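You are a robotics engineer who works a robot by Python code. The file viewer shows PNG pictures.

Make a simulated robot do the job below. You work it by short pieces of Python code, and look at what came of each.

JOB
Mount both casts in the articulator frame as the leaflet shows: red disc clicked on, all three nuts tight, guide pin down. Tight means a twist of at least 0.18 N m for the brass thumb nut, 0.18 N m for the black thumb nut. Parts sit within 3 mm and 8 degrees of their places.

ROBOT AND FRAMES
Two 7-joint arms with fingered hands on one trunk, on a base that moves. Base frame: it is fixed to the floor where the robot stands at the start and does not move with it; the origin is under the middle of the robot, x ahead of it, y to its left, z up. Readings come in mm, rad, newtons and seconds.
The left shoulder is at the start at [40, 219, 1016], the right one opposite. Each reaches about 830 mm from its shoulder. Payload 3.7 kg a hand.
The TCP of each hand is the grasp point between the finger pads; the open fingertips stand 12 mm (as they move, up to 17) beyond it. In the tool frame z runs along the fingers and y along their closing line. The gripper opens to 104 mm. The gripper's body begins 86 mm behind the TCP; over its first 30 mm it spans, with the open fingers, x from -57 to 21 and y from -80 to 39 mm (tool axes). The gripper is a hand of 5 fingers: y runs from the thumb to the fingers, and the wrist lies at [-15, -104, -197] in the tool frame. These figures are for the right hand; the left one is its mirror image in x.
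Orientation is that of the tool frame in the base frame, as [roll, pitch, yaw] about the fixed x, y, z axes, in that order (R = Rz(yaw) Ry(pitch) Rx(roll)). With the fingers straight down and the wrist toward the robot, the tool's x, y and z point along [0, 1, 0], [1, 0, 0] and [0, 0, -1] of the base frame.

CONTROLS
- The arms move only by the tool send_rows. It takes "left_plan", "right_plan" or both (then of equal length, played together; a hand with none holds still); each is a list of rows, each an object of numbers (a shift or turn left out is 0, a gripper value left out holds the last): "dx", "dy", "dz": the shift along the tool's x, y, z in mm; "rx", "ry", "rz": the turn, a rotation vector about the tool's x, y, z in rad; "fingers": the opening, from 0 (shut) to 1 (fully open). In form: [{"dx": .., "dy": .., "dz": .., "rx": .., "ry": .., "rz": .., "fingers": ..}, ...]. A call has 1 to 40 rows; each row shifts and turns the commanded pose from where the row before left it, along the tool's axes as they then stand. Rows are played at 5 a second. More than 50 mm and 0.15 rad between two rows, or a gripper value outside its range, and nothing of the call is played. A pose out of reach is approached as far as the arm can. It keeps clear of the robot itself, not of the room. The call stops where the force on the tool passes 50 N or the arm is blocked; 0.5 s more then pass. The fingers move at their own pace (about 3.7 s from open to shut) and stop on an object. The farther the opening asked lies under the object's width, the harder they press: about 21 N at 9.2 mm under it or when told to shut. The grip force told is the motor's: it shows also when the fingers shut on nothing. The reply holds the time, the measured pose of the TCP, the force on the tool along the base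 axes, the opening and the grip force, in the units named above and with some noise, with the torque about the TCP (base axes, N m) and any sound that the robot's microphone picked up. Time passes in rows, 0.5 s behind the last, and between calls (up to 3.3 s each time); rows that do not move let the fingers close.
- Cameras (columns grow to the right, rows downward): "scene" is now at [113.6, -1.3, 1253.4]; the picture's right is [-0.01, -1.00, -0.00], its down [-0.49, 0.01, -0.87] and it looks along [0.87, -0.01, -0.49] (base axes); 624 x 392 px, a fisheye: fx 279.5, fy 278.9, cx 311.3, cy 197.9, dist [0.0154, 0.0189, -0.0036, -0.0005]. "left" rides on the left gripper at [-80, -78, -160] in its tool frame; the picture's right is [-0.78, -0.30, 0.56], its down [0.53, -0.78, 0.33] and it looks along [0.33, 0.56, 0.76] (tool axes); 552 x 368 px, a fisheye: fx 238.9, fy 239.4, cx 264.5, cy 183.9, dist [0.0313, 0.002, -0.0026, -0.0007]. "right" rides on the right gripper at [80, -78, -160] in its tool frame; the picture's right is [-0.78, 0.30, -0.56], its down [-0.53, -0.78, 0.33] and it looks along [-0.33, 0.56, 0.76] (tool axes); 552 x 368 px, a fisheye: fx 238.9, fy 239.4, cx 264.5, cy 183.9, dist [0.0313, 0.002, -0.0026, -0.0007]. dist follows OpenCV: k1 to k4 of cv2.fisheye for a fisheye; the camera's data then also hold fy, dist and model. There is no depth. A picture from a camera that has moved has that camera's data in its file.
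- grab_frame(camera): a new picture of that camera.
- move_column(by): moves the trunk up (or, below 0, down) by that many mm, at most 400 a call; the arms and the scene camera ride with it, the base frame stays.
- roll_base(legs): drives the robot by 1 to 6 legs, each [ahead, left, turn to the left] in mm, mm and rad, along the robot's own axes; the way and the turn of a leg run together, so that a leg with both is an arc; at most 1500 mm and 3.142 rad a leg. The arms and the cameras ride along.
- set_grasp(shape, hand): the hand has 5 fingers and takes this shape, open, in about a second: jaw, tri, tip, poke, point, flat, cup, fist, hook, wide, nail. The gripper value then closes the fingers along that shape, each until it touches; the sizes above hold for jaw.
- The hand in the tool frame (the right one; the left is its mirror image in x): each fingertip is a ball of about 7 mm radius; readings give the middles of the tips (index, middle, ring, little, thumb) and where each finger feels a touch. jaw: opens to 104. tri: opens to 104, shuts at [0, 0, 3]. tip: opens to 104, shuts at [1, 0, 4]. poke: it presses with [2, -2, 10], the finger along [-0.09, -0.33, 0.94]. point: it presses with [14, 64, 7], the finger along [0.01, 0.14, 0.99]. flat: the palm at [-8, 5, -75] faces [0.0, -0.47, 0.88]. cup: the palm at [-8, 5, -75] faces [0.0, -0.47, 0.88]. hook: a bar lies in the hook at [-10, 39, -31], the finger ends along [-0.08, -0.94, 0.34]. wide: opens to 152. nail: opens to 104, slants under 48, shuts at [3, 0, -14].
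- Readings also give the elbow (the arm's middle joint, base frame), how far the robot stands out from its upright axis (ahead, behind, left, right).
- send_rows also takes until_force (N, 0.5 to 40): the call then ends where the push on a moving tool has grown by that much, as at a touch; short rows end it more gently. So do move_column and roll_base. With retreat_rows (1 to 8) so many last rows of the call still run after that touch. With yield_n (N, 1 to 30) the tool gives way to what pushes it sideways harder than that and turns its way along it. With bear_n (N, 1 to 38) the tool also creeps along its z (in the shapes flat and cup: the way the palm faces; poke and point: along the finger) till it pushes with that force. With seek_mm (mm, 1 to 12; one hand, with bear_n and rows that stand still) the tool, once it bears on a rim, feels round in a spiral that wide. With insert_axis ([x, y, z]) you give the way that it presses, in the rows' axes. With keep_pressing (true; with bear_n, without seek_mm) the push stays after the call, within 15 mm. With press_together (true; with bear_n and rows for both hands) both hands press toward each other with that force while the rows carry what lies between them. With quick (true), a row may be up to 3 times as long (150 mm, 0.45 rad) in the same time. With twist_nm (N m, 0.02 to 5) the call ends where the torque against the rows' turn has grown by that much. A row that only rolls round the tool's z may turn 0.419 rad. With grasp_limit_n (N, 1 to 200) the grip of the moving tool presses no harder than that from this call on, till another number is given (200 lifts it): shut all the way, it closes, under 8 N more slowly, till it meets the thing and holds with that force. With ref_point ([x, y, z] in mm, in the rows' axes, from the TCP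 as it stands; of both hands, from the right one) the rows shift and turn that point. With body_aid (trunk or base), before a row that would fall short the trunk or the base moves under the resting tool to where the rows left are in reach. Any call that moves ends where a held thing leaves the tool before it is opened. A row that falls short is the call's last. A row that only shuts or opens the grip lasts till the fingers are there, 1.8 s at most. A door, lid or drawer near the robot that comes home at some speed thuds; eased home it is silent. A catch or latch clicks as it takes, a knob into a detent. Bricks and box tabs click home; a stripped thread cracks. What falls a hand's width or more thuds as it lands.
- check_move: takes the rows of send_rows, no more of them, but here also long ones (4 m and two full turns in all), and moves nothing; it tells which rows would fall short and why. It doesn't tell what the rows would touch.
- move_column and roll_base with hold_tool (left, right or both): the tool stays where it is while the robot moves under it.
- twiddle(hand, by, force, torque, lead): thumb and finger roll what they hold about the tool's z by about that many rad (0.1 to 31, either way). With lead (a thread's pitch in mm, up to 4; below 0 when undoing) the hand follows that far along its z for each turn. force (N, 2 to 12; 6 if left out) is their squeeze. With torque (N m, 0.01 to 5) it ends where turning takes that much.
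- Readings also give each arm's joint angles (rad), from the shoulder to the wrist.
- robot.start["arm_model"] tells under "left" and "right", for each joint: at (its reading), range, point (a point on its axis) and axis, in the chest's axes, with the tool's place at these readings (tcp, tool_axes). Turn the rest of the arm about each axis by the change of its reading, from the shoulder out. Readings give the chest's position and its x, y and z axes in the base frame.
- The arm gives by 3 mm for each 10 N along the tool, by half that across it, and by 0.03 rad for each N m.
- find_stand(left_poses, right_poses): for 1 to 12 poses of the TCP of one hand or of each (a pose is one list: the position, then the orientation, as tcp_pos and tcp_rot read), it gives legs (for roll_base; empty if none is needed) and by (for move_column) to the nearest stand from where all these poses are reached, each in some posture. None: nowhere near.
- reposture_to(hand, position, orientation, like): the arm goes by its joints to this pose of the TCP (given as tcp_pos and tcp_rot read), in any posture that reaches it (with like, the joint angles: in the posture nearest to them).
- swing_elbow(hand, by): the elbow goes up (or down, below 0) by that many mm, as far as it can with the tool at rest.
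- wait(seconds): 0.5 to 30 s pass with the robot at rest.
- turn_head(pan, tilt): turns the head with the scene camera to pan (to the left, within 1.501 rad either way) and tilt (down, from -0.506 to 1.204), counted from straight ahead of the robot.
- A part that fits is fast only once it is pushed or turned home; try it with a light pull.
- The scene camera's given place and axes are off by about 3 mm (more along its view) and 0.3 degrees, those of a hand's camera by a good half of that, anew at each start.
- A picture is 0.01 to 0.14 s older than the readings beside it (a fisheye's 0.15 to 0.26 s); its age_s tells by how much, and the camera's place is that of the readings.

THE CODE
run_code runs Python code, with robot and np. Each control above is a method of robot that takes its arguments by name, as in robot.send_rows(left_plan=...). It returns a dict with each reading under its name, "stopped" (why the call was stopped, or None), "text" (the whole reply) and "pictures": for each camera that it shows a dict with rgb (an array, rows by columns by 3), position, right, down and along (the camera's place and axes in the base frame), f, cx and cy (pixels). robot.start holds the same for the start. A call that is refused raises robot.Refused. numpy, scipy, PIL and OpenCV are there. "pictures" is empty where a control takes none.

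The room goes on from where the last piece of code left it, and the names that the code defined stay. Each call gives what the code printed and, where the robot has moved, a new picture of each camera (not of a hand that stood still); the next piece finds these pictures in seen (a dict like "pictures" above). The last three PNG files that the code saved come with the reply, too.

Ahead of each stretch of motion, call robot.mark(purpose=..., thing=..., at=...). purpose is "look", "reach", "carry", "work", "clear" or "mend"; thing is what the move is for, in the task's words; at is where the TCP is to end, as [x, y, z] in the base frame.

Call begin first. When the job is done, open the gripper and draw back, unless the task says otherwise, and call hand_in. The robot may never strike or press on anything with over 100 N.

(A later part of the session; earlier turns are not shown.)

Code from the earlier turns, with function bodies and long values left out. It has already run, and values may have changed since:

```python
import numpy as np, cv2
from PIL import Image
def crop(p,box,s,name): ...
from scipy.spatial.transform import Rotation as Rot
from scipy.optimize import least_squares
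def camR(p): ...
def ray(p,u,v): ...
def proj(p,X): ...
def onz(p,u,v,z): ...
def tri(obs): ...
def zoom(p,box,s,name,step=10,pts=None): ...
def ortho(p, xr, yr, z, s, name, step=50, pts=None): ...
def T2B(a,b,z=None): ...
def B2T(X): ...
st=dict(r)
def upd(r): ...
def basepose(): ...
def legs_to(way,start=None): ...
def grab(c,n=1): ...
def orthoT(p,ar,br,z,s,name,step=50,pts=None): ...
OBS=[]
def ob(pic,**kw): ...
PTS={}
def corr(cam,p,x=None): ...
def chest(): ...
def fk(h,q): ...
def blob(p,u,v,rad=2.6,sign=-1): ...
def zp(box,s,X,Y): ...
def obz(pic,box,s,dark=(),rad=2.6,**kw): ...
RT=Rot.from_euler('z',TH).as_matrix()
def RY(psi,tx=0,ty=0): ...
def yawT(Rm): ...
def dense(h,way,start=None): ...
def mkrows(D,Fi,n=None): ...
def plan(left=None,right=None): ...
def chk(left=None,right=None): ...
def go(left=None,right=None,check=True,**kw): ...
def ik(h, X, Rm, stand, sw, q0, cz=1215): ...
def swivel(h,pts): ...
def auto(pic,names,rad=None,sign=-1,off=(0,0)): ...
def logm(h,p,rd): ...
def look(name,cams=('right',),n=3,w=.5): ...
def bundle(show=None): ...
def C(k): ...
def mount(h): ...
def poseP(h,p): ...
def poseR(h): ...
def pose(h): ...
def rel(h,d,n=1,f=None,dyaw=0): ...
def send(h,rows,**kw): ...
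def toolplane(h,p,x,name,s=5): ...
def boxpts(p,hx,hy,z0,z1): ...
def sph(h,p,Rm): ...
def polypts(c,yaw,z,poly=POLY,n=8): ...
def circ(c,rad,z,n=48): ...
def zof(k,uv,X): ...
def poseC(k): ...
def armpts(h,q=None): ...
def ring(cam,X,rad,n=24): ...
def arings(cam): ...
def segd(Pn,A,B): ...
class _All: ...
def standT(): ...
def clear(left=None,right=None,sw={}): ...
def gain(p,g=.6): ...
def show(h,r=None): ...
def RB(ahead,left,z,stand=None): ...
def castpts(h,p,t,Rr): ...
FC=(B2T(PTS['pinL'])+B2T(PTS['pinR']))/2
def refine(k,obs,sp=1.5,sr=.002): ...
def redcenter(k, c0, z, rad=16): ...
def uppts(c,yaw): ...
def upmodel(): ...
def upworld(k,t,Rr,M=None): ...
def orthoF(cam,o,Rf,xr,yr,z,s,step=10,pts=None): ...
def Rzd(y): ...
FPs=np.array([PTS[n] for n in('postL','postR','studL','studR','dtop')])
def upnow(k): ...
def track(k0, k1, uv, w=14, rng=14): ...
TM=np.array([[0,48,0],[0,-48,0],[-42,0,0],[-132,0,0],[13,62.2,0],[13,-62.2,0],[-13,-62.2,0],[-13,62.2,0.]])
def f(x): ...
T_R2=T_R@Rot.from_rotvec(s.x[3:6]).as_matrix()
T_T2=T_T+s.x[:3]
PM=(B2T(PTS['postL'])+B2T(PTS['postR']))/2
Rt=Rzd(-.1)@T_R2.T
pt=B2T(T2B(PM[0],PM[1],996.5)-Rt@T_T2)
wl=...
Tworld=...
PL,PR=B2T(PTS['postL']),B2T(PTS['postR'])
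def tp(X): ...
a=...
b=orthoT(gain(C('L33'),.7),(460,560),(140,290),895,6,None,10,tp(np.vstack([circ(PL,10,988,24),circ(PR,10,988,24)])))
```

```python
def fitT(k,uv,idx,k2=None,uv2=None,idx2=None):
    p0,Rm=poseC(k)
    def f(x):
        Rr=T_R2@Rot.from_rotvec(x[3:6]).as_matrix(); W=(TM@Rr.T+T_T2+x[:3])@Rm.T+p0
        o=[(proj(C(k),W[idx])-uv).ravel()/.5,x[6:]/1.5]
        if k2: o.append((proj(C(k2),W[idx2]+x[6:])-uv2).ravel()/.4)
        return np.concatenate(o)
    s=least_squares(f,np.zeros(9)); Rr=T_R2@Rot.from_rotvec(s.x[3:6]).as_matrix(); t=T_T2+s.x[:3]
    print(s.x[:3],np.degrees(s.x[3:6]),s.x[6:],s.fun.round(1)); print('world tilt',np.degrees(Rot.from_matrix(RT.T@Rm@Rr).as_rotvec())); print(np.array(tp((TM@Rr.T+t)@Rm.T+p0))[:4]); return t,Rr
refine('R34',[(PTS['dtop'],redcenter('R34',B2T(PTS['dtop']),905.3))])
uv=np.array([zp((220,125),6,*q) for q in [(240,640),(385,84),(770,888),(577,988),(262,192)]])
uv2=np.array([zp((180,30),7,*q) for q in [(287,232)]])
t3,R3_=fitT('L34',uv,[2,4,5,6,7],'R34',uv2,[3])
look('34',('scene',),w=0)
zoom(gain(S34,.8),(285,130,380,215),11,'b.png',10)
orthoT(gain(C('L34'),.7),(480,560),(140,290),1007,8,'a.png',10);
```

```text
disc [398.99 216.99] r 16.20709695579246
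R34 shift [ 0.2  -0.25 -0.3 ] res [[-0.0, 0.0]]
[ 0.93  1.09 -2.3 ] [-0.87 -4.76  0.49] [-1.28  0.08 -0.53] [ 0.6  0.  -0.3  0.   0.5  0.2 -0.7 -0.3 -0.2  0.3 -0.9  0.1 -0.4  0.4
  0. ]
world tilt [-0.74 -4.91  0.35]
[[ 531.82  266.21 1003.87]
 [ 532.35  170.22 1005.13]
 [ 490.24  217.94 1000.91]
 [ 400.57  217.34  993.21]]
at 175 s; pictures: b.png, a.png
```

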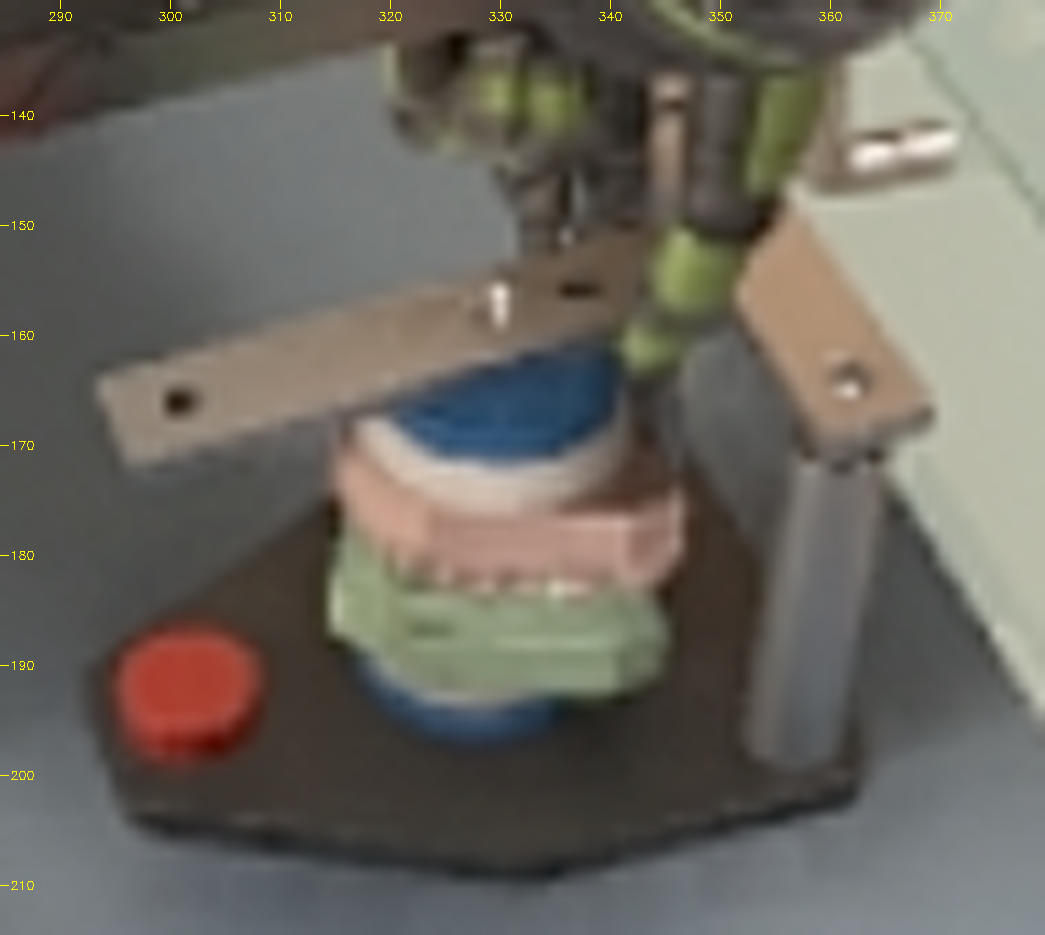

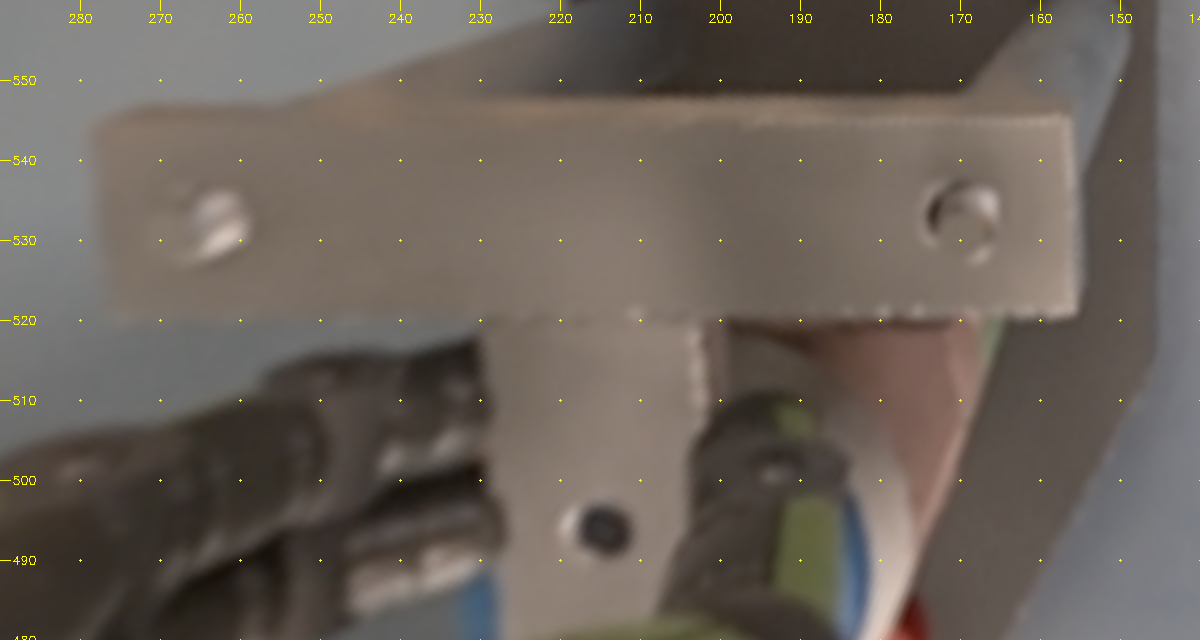

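```python
robot.mark(purpose="work",thing="T arm of the frame",at=T2B(*pt).tolist())
p0,Rm=pose('left'); piv=T2B(442,217,993); dR=Rot.from_rotvec(RT@np.radians([.5,4.9,0])).as_matrix()
rows=[]; n=8; Pp,Rp=p0,Rm
for i in range(1,n+1):
    D_=Rot.from_rotvec(RT@np.radians([.5,4.9,0])*i/n).as_matrix(); Pn=piv+D_@(p0-piv); Rn=D_@Rm
    rows.append(dict(zip(['dx','dy','dz','rx','ry','rz'],map(float,np.r_[Rp.T@(Pn-Pp),Rot.from_matrix(Rp.T@Rn).as_rotvec()])))); Pp,Rp=Pn,Rn
rows+=[dict(zip(['dx','dy','dz'],map(float,Rp.T@[0,0,-1.])))]*4
r=send('left',rows,until_force=5)
look('35',('left','right','scene'))
zoom(gain(L35,.8),(220,125,390,320),6,'a.png',10,proj(C('L35'),np.vstack([FPs,Tworld('L35')])))
zoom(gain(R35,.8),(180,30,325,170),7,'c.png',10)
zoom(gain(S35,.8),(285,130,380,215),11,'b.png',10)
```

```text
left T [499.71 216.41 998.81] read [499.46 216.26 998.4 ] yaw 90.03 tilt [-1.45  7.67] F [ 0.58  0.05 -0.7 ] M [ 0.04 -0.02 -0.01] open 22.9 grip 21.1 
   q [1.569, -0.229, -1.663, 0.848, 0.944, -1.497, 1.386] elbow [ 224.   30. 1216.]
   stopped: stopped in row 11 (left hand): the force on the tool changed by as much as was asked; the commanded pose now lies on the row's line, as far along as the tool got t 177.7 {'left_touch': [[-6.8, 14.6, 3.7], [9.3, 15.4, 4.5], None, None, [0.7, -13.0, 2.6]], "left joints allow a turn about the tool's z of": [1.745, -0.175], 'stops so far': 1}
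at 178 s; pictures: scene, left, a.png, c.png, b.png
```

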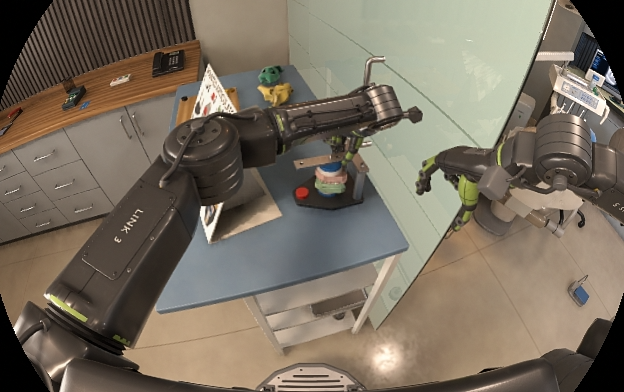

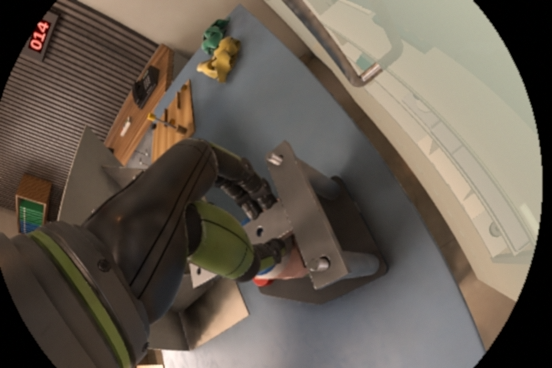

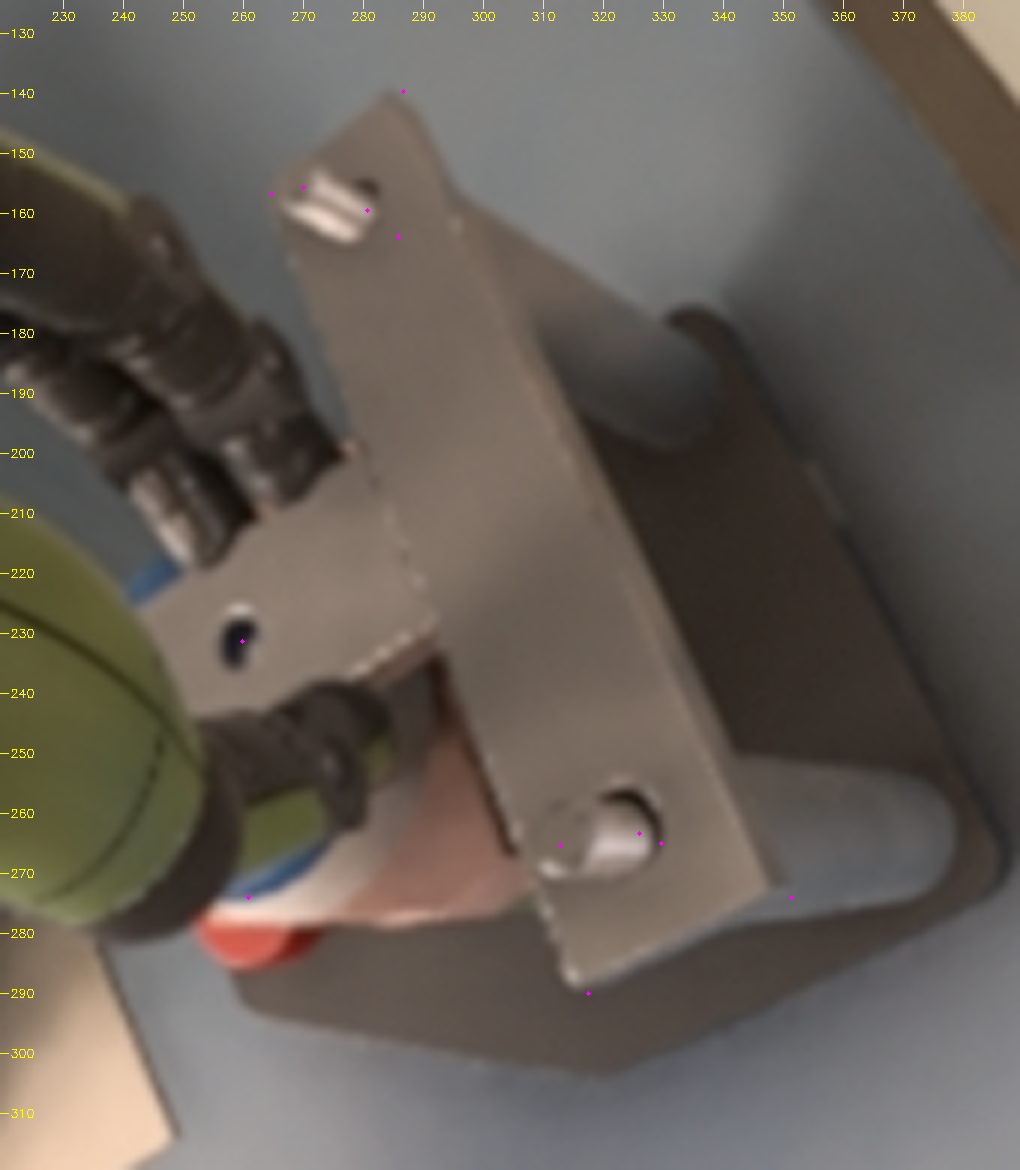

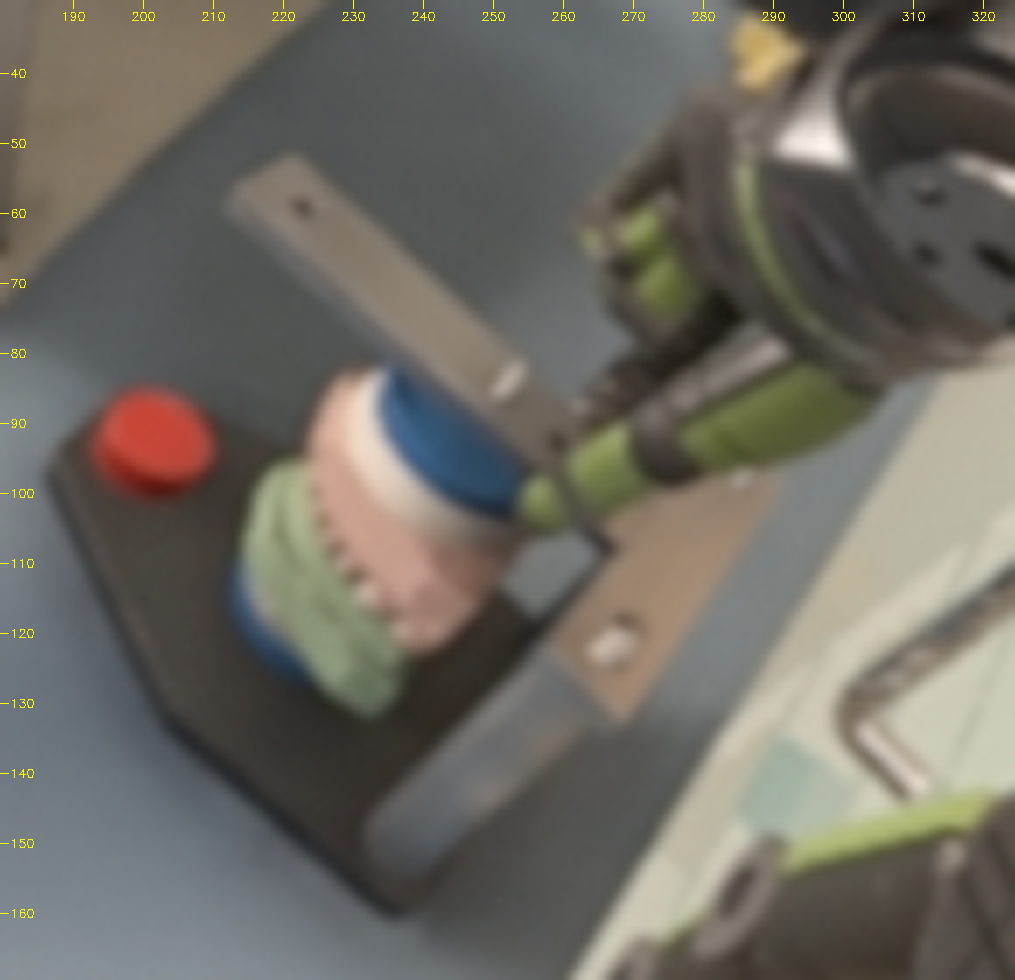

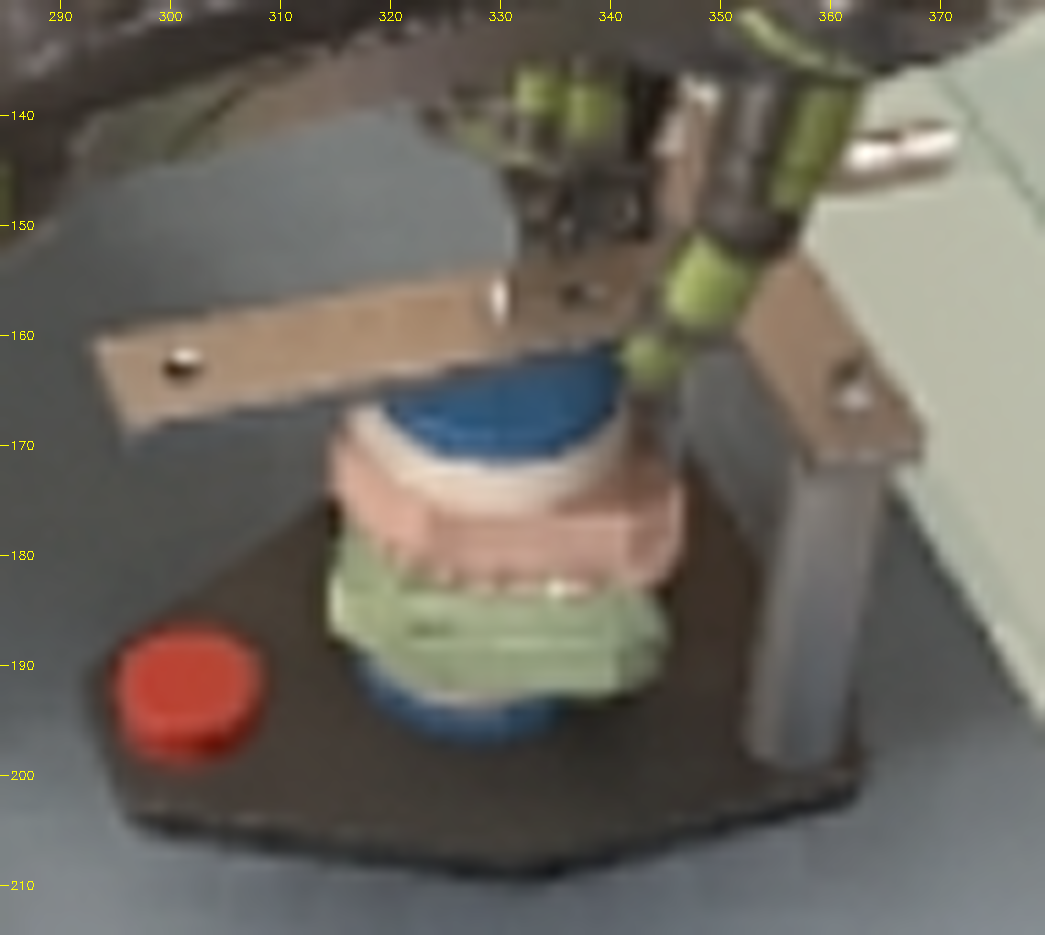

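```python
refine('R35',[(PTS['dtop'],redcenter('R35',B2T(PTS['dtop']),905.3))])
uv=np.array([zp((220,125),6,*q) for q in [(241,641),(392,88),(777,890),(577,990),(264,192)]])
uv2=np.array([zp((180,30),7,*q) for q in [(303,206)]])
t3,R3_=fitT('L35',uv,[2,4,5,6,7],'R35',uv2,[3])
print(st['left_mean force'])
print(B2T(onz(C('L35'),*zp((220,125),6,556,836),1011)))
```

```text
disc [399.03 216.98] r 16.21975705307377
R35 shift [ 0.18 -0.25 -0.29] res [[-0.0, 0.0]]
[ 0.59  0.7  -1.84] [-1.03 -3.19  0.41] [-0.98  0.19 -0.25] [-0.1 -0.2 -0.4 -0.3 -0.1  0.3  0.1 -0.3  0.3  0.6 -0.7  0.1 -0.2  0.3
  0.1]
world tilt [-0.2   2.02  0.27]
[[ 531.87  265.39  997.75]
 [ 532.32  169.39  998.07]
 [ 490.12  217.2   999.39]
 [ 400.18  216.78 1002.55]]
[-0.56, 0.67, 0.57]
[ 530.42  169.07 1011.  ]
at 178 s; pictures: none, as the robot has not moved
```

```python
r=send('left',[{'fingers':.2},{'fingers':.27},{'fingers':.38},{}])
look('36',('left','right','scene'))
zoom(gain(L36,.8),(220,125,390,320),6,'a.png',10,proj(C('L36'),np.vstack([FPs,Tworld('L36')])))
zoom(gain(R36,.8),(180,30,325,170),7,'c.png',10)
zoom(gain(S36,.8),(285,130,380,215),11,'b.png',10)
```

```text
left T [499.66 216.3  998.21] read [499.25 215.87 998.1 ] yaw 90.00 tilt [-1.31  7.27] F [0.73 1.38 0.1 ] M [0.03 0.03 0.02] open 39.9 grip 0.1 
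   q [1.567, -0.22, -1.66, 0.86, 0.944, -1.496, 1.391] elbow [ 225.   29. 1214.]
   stopped: None t 180.1 {'left_mean force': [-0.29, 0.02, 0.69], "left joints allow a turn about the tool's z of": [1.745, -0.175], 'stops so far': 1}
at 181 s; pictures: scene, left, a.png, c.png, b.png
```

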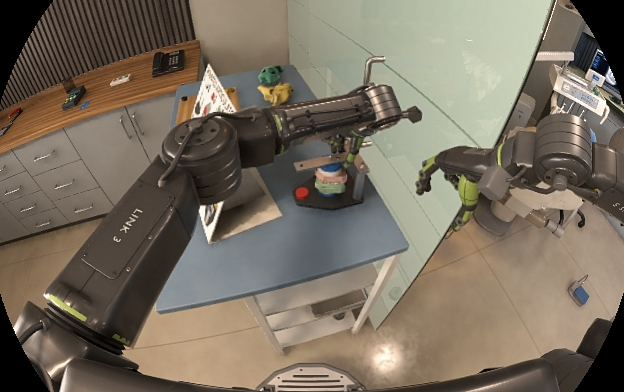

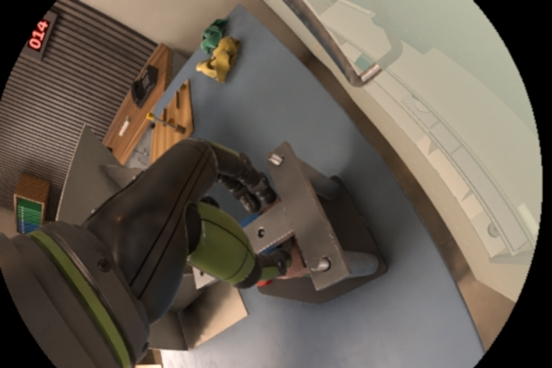

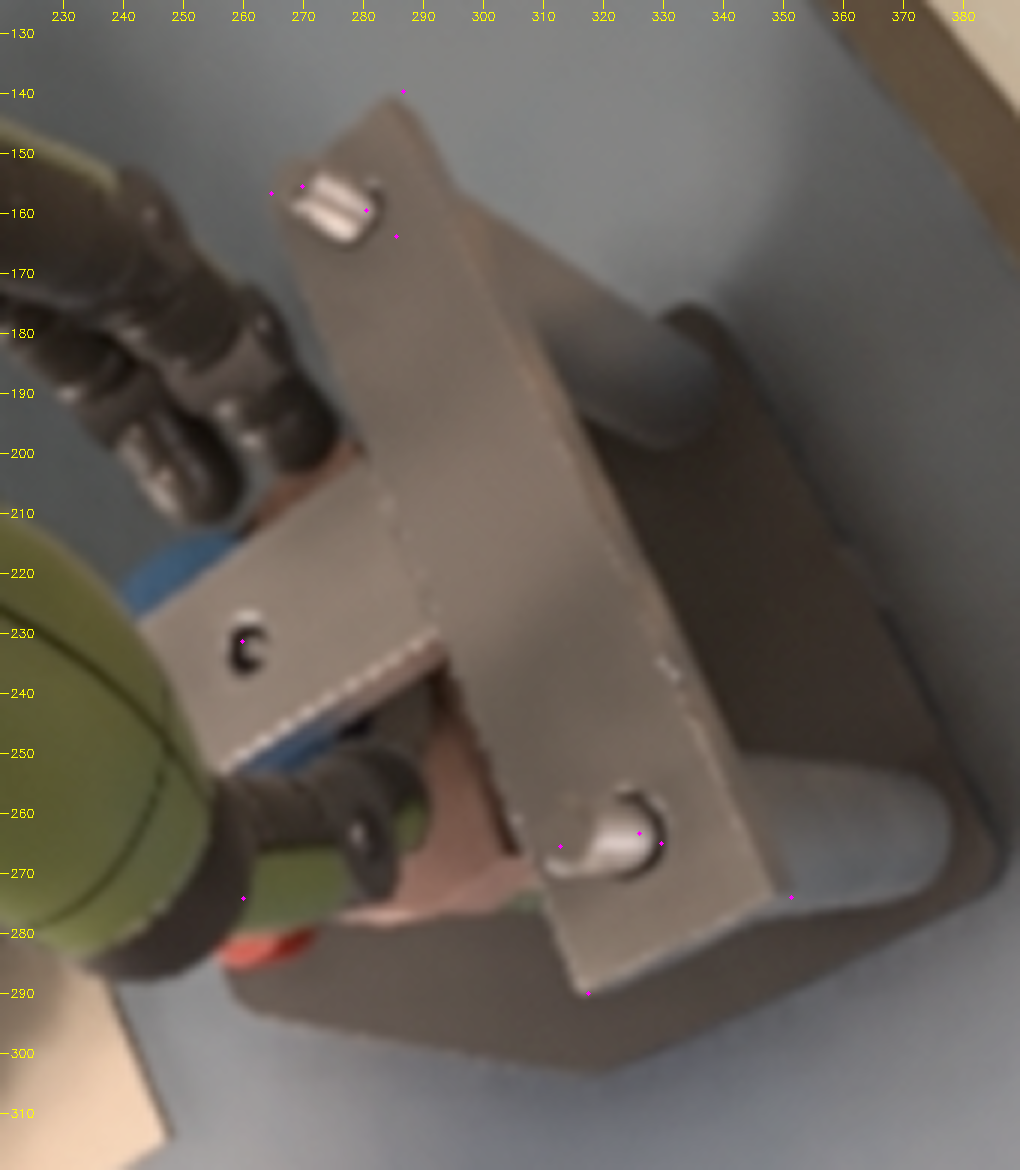

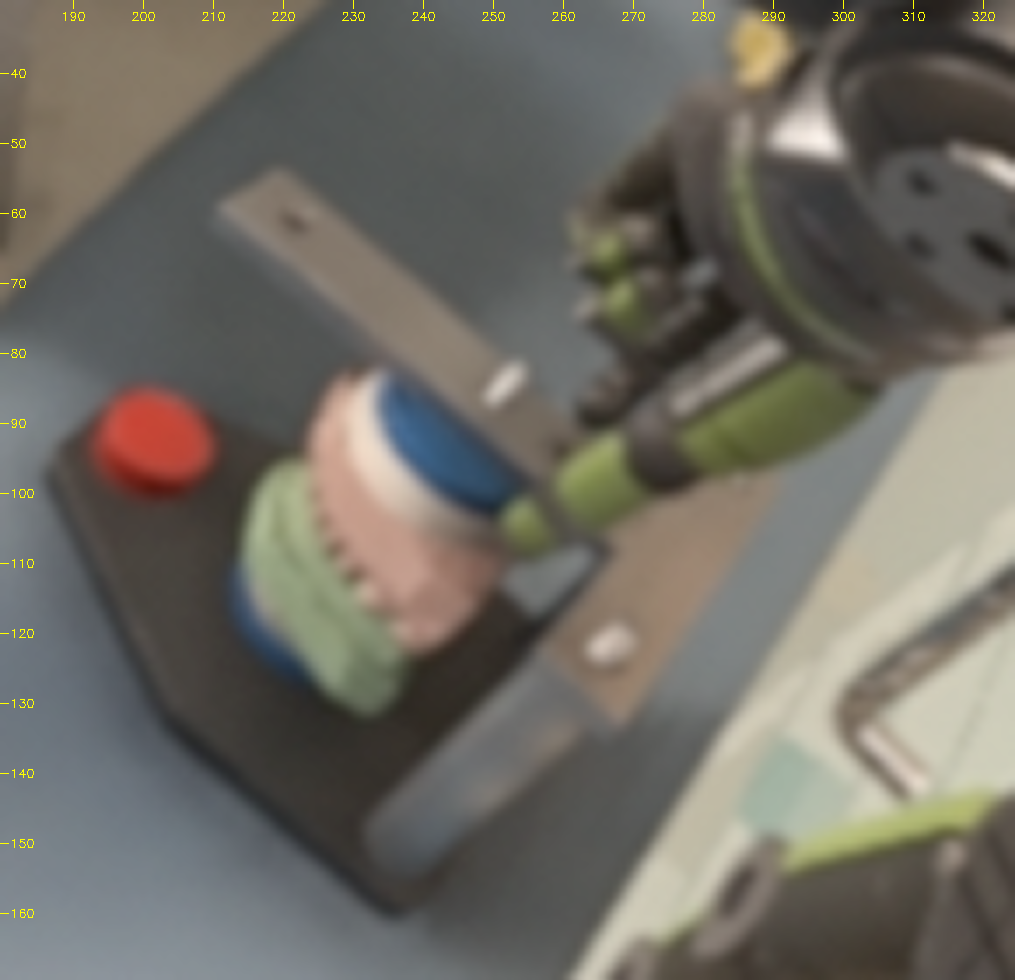

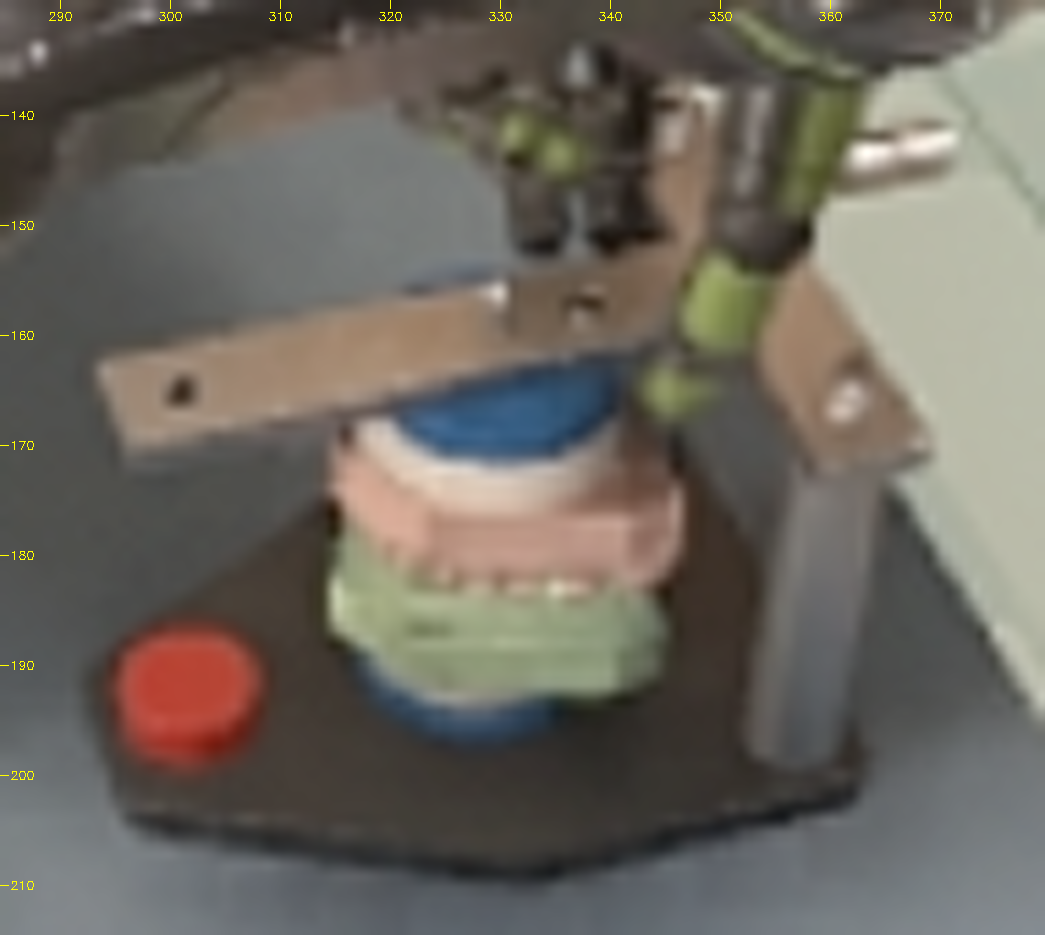

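```python
robot.mark(purpose="clear",thing="T arm of the frame",at=T2B(*RB(360,170,1090)).tolist())
p=B2T(pose('left')[0]); hd=standT()[2]
wl=[(p+[2,0,45],None,90),((440,170,1075),RY(80),160),((350,55,1085),RY(60),200),(RB(355,150,1090),RY(hd-35),200)]
if clear(wl)>25:
    r=go(wl)
    look('37',('right','scene','left'))
    zoom(gain(R37,.8),(180,30,325,170),7,'c.png',10,proj(C('R37'),np.array([T2B(PM[0]+m[0],PM[1]+m[1],996.4) for m in TM])))
    robot.mark(purpose="reach",thing="brass thumb nut",at=T2B(197,777.5,902).tolist())
    lg=legs_to([(0,-365,58),(-325,-30,0),(-290,770,0)])
    r=upd(robot.roll_base(legs=lg)); print(r['stopped'],standT()); show('right',r); show('left')
    look('38',('right','scene','left'))
    zoom(S38,(220,155,400,295),6,'a.png',10,proj(C('S38'),np.array([PTS[n] for n in('nut1','nut2','blk','hold')])))
```

```text
clearance {'left-leaf': (50, 0.59), 'left-glass': (53, 0.18), 'right-leaf': (296, 0.0), 'right-glass': (57, 0.0), 'hh': (68, 0.0)} swivel {'left': 95, 'right': 90}
left T [ 207.91   44.96 1091.39] read [ 207.03   45.28 1091.8 ] yaw 37.97 tilt [-0.02 -0.18] F [-0.09 -0.56  0.  ] M [-0.01  0.   -0.01] open 39.9 grip 0.1 
   q [1.607, 1.129, -1.286, 2.445, 1.391, -1.274, 0.759] elbow [-172.   -6. 1227.]
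   stopped: None t 184.2 {"left joints allow a turn about the tool's z of": [3.84, -2.793], 'stops so far': 1}
None (np.float64(-309.52762480354625), np.float64(764.7476050851517), np.float64(1.5090111897160188))
right T [  65.51  554.72 1099.51] read [  64.29  555.43 1098.3 ] yaw 26.02 tilt [-0.32  0.02] F [-0.51  0.37  0.7 ] M [ 0.01 -0.02 -0.01] open 73.1 grip 0.1 
   q [2.159, 1.318, -1.861, 2.416, -1.686, 1.145, -2.405] elbow [-170.  245. 1267.]
   stopped: None t 193.5 {'stops so far': 1}
left T [  42.35  920.1  1090.86] read [  43.45  919.68 1091.9 ] yaw -33.35 tilt [ 0.11 -0.07] F [-0.05 -0.28  0.7 ] M [0.   0.01 0.03] open 39.9 grip 0.2 
   q [1.611, 1.126, -1.286, 2.443, 1.396, -1.281, 0.759] elbow [-132. 1263. 1231.]
at 194 s; pictures: scene, right, left, c.png, a.png
```

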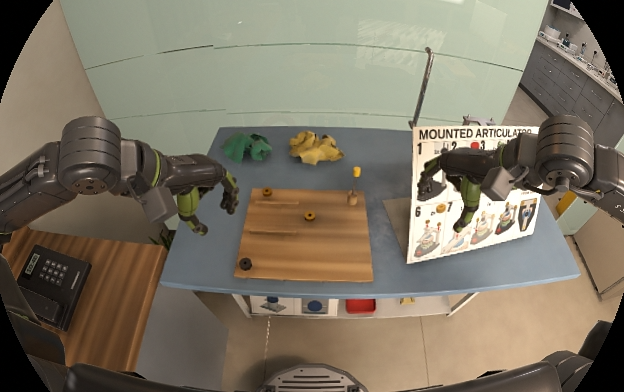

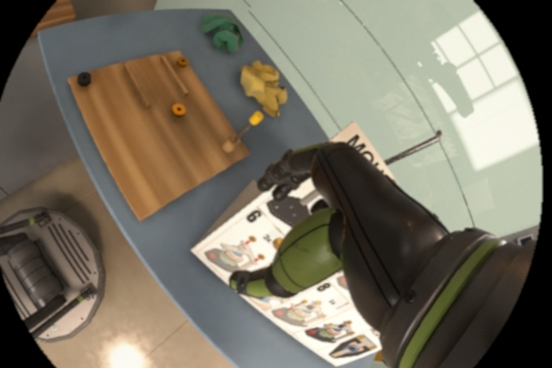

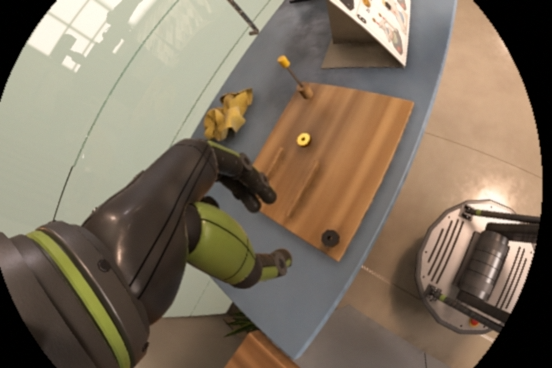

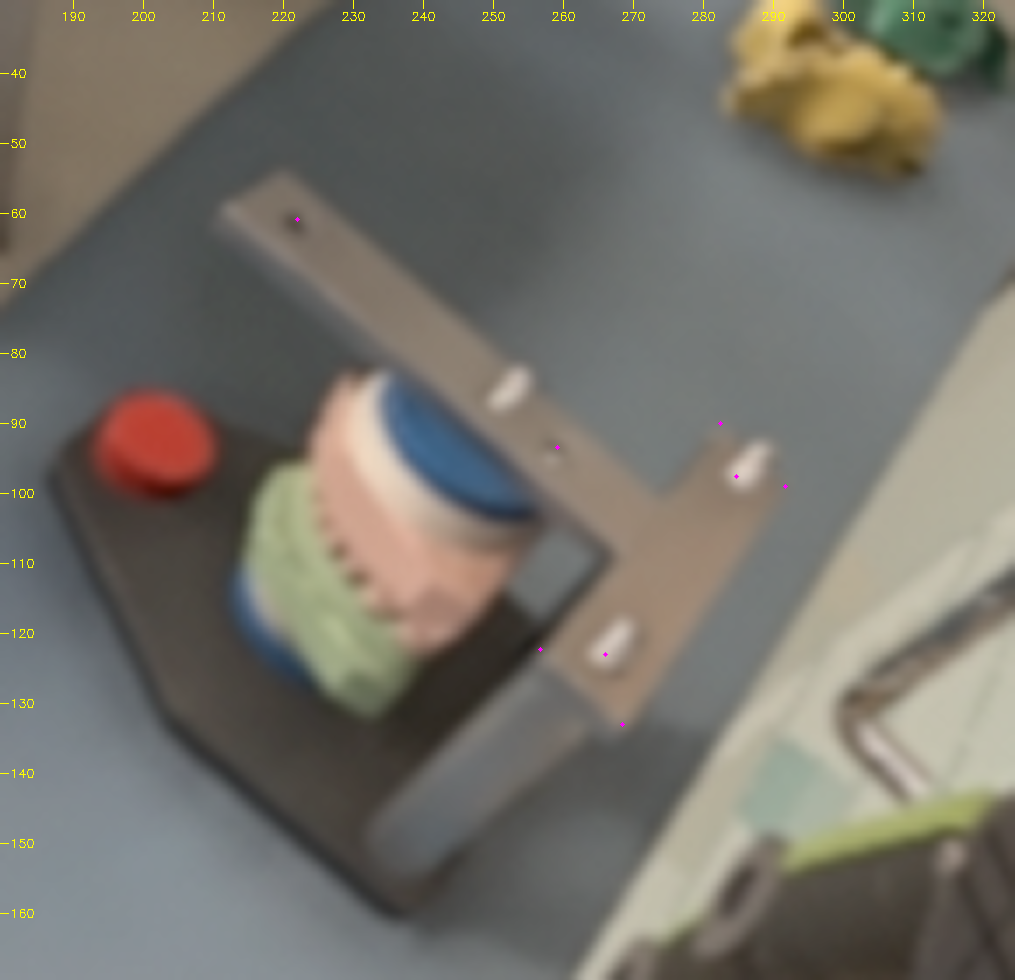

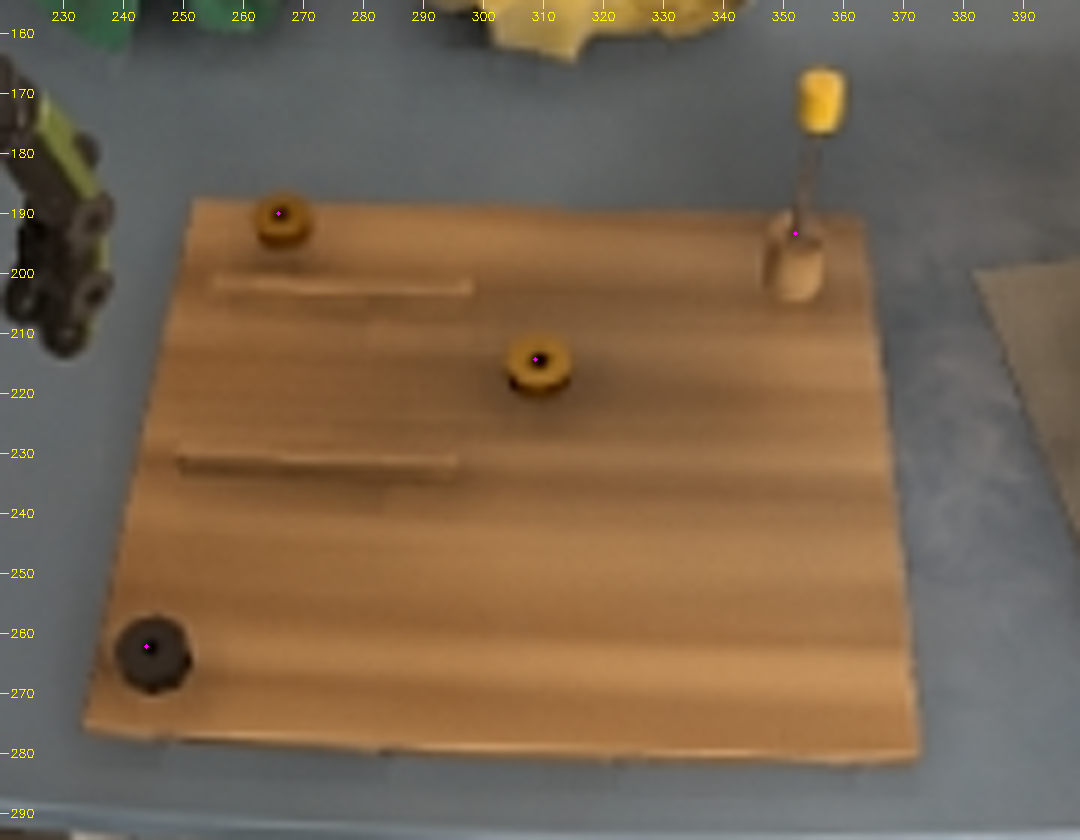

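```python
n1=B2T(PTS['nut1']); n2=B2T(PTS['nut2'])
robot.mark(purpose="reach",thing="brass thumb nut",at=T2B(n1[0],n1[1],901).tolist())
upd(robot.set_grasp(shape='tip',hand='left'))
wl=[((n1[0],n1[1],975),RY(-38),200,.4),((n1[0],n1[1],926),None,90)]
if clear(wl)>25:
    r=go(wl); print(r['left_fingertips'])
    look('39',('left',))
    auto('L39',['nut1','nut2'],rad=7)
    refine('L39',[(PTS[o[1]],o[2:]) for o in OBS if o[0]=='L39']); print(B2T(poseC('L39')[0]))
    orthoT(gain(C('L39'),.7),(235,315),(850,930),902.7,8,'a.png',10,tp(circ(n1,13,0,24)));
```

```text
clearance {'left-leaf': (281, 0.74), 'left-glass': (507, 0.77), 'right-leaf': (64, 1.0), 'right-glass': (552, 0.0), 'hh': (260, 0.21)} swivel {'left': 83, 'right': 90}
left T [273.94 889.03 925.92] read [273.72 888.37 926.1 ] yaw -38.18 tilt [-0.01  0.15] F [-0.14  0.02 -0.1 ] M [-0.    0.02  0.01] open 41.8 grip 0.1 
   q [1.299, 0.632, -1.447, 1.461, 1.25, -0.867, 0.171] elbow [ -18. 1161. 1150.]
   stopped: None t 197.8 {"left joints allow a turn about the tool's z of": [1.222, -2.443], 'stops so far': 1}
[[-0.1, 27.4, 4.0], [9.5, -3.8, -46.9], [24.8, -7.3, -55.6], [36.3, -8.0, -62.1], [0.4, -28.2, 2.3]]
nut1 [ 0.74 -1.09]; nut2 [ 0.06 -0.37]; 
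L39 shift [-0.29  0.91  0.96] res [[-0.0, 0.1], [-0.0, -0.1]]
[273.52 889.96 926.86]
at 198 s; pictures: scene, left, a.png
```

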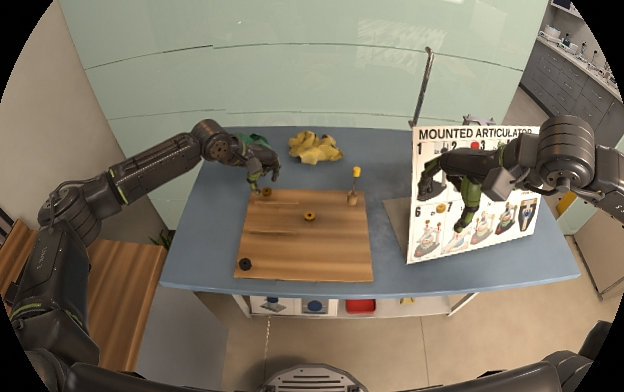

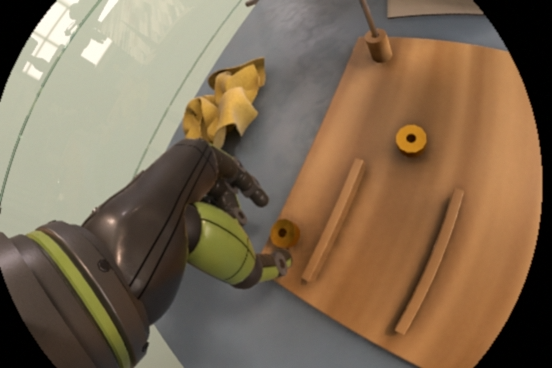

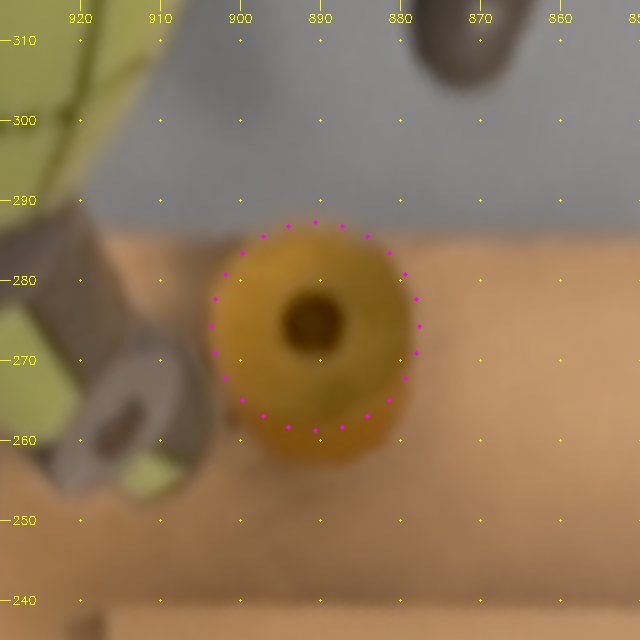

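```python
d=np.array([n1[0]+.2,n1[1]+.2,901.3])-B2T(poseC('L39')[0]); q=B2T(pose('left')[0])+d
r=go([(q+[0,0,12],None,50),(q,None,40)])
r=send('left',[{'fingers':.3},{'fingers':.1},{},{}],grasp_limit_n=12); print(r['left_fingertips'])
robot.mark(purpose="carry",thing="brass thumb nut",at=T2B(PR[0],PR[1],1022).tolist())
r=send('left',rel('left',[0,0,24],3)+[{},{}]); print(r['left_fingertips'])
look('40',('left',),w=0)
def inhand(k,z,s=10,rad=25,pts=None):
    p0,Rm=poseC(k); return orthoF(gain(C(k),.7),p0,Rm@np.array([[0,1,0],[1,0,0],[0,0,-1.]]),(-rad,rad),(-rad,rad),-z,s,5,pts)
Image.fromarray(inhand('L40',-1,14)).save('a.png')
```

```text
left T [273.98 891.84 901.25] read [274.61 890.73 901.6 ] yaw -38.12 tilt [0.04 0.21] F [-0.33 -0.23 -0.4 ] M [-0.01  0.01  0.03] open 41.8 grip 0.1 
   q [1.272, 0.623, -1.482, 1.426, 1.241, -0.81, 0.161] elbow [ -19. 1157. 1140.]
   stopped: None t 199.6 {"left joints allow a turn about the tool's z of": [1.222, -2.443], 'stops so far': 1}
left T [274.26 892.   901.27] read [274.85 890.91 901.6 ] yaw -38.11 tilt [0.02 0.21] F [-0.19 -0.26  0.4 ] M [ 0.   -0.04  0.03] open 21.1 grip 12.0 
   q [1.272, 0.623, -1.482, 1.426, 1.243, -0.81, 0.159] elbow [ -19. 1157. 1140.]
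   stopped: None t 201.8 {'left_mean force': [-0.04, 0.03, 0.44], 'left_touch': [[-1.3, 12.5, 4.3], None, None, None, [-0.1, -11.9, 3.1]], "left joints allow a turn about the tool's z of": [1.222, -2.443], 'stops so far': 1}
[[-0.8, 16.8, 3.9], [9.3, -3.5, -55.6], [25.0, -6.8, -63.2], [35.9, -7.4, -69.2], [-0.1, -17.4, 1.8]]
left T [275.2  890.99 926.94] read [274.75 890.71 925.3 ] yaw -38.05 tilt [-0.03  0.29] F [ 0.44 -0.79 -0.9 ] M [-0.02 -0.   -0.03] open 20.4 grip 12.0 
   q [1.309, 0.634, -1.461, 1.454, 1.262, -0.859, 0.166] elbow [ -19. 1160. 1150.]
   stopped: None t 203.0 {'left_mean force': [-0.03, -0.14, -0.56], 'left_touch': [[-1.1, 12.9, 3.6], None, None, None, [-0.6, -10.6, 2.6]], "left joints allow a turn about the tool's z of": [1.222, -2.443], 'stops so far': 1}
[[-0.8, 16.8, 3.9], [9.2, -2.4, -59.3], [25.1, -5.5, -65.8], [37.6, -5.2, -71.0], [-0.9, -17.3, 2.9]]
at 203 s; pictures: scene, left, a.png
```

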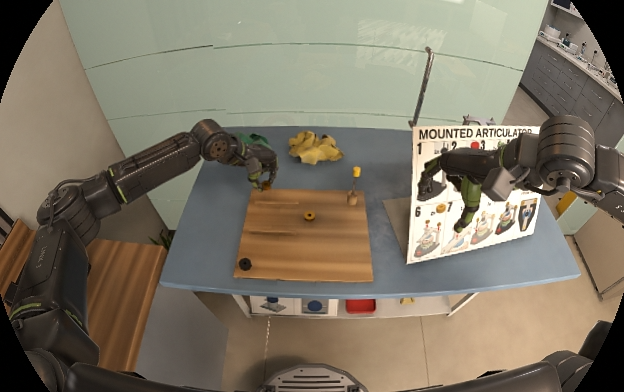

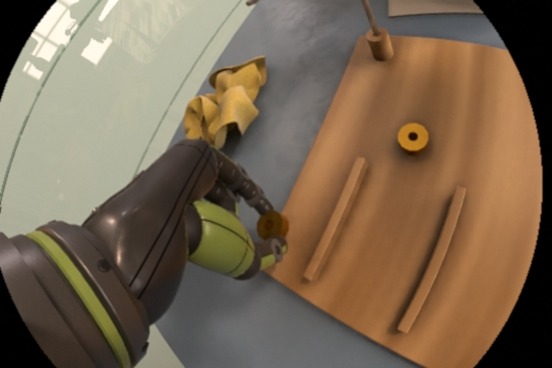

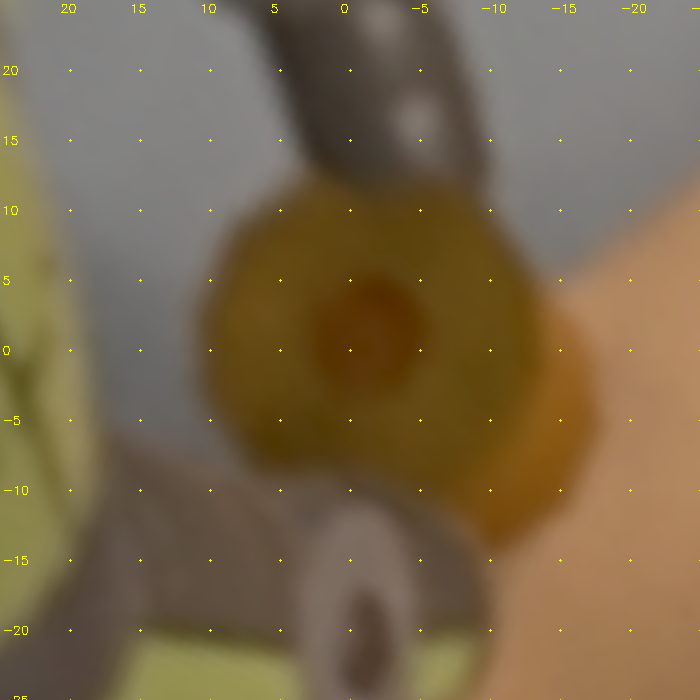

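```python
robot.mark(purpose="reach",thing="brass thumb nut",at=T2B(n2[0],n2[1],901).tolist())
upd(robot.set_grasp(shape='tip',hand='right'))
p=B2T(pose('left')[0]); hd=standT()[2]
wl=[(p+[-15,15,50],None,150),(RB(365,200,1090),RY(hd-28),200)]
wr=[((105,680,1050),RY(18),130,.4),((n2[0],n2[1],970),RY(10),160,.4),((n2[0],n2[1],926),None,90)]
if clear(wl,wr)>25:
    r=go(wl,wr); print(r['right_fingertips'])
    look('41',('right',))
    auto('R41',['blk','nut2'],rad=7)
    refine('R41',[(PTS[o[1]],o[2:]) for o in OBS if o[0]=='R41']); print(B2T(poseC('R41')[0]))
    orthoT(gain(C('R41'),.7),(160,240),(740,820),902.7,8,'a.png',10,tp(circ(n2,13,0,24)));
```

```text
clearance {'left-leaf': (281, 0.0), 'left-glass': (507, 0.0), 'right-leaf': (54, 0.18), 'right-glass': (501, 1.0), 'hh': (65, 0.85)} swivel {'left': 84, 'right': 90}
left T [  51.05  976.03 1087.38] read [  49.37  976.19 1087.8 ] yaw -26.70 tilt [ 0.23 -0.52] F [-0.38  0.71 -0.7 ] M [-0.02 -0.04  0.01] open 20.5 grip 12.0 
   q [1.555, 1.297, -1.244, 2.424, 1.415, -1.262, 0.684] elbow [-176. 1285. 1219.]
   stopped: None t 208.8 {'left_touch': [[-1.0, 12.7, 4.2], None, None, None, [-2.3, -11.7, 3.4]], "left joints allow a turn about the tool's z of": [3.665, -2.618], 'stops so far': 1}
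right T [197.11 779.44 926.62] read [196.75 777.19 925.9 ] yaw 10.28 tilt [ 0.05 -0.06] F [ 0.81 -0.28  0.  ] M [-0.   -0.03 -0.01] open 41.9 grip 0.0 
   q [1.641, 0.304, -1.958, 1.763, -2.278, 1.112, -1.553] elbow [  45.  476. 1233.]
   stopped: None t 208.8 {"right joints allow a turn about the tool's z of": [2.269, -0.698], 'stops so far': 1}
[[-0.1, 28.0, 3.6], [-8.3, -4.3, -47.1], [-25.2, -6.3, -54.8], [-35.9, -7.6, -60.9], [-0.2, -29.1, 2.7]]
blk [-0.94 -1.02]; nut2 [-2.54  0.52]; 
R41 shift [ 0.64 -1.32  1.71] res [[-0.0, 0.2], [0.1, -0.3]]
[198.03 778.33 928.55]
at 209 s; pictures: scene, right, left, a.png
```

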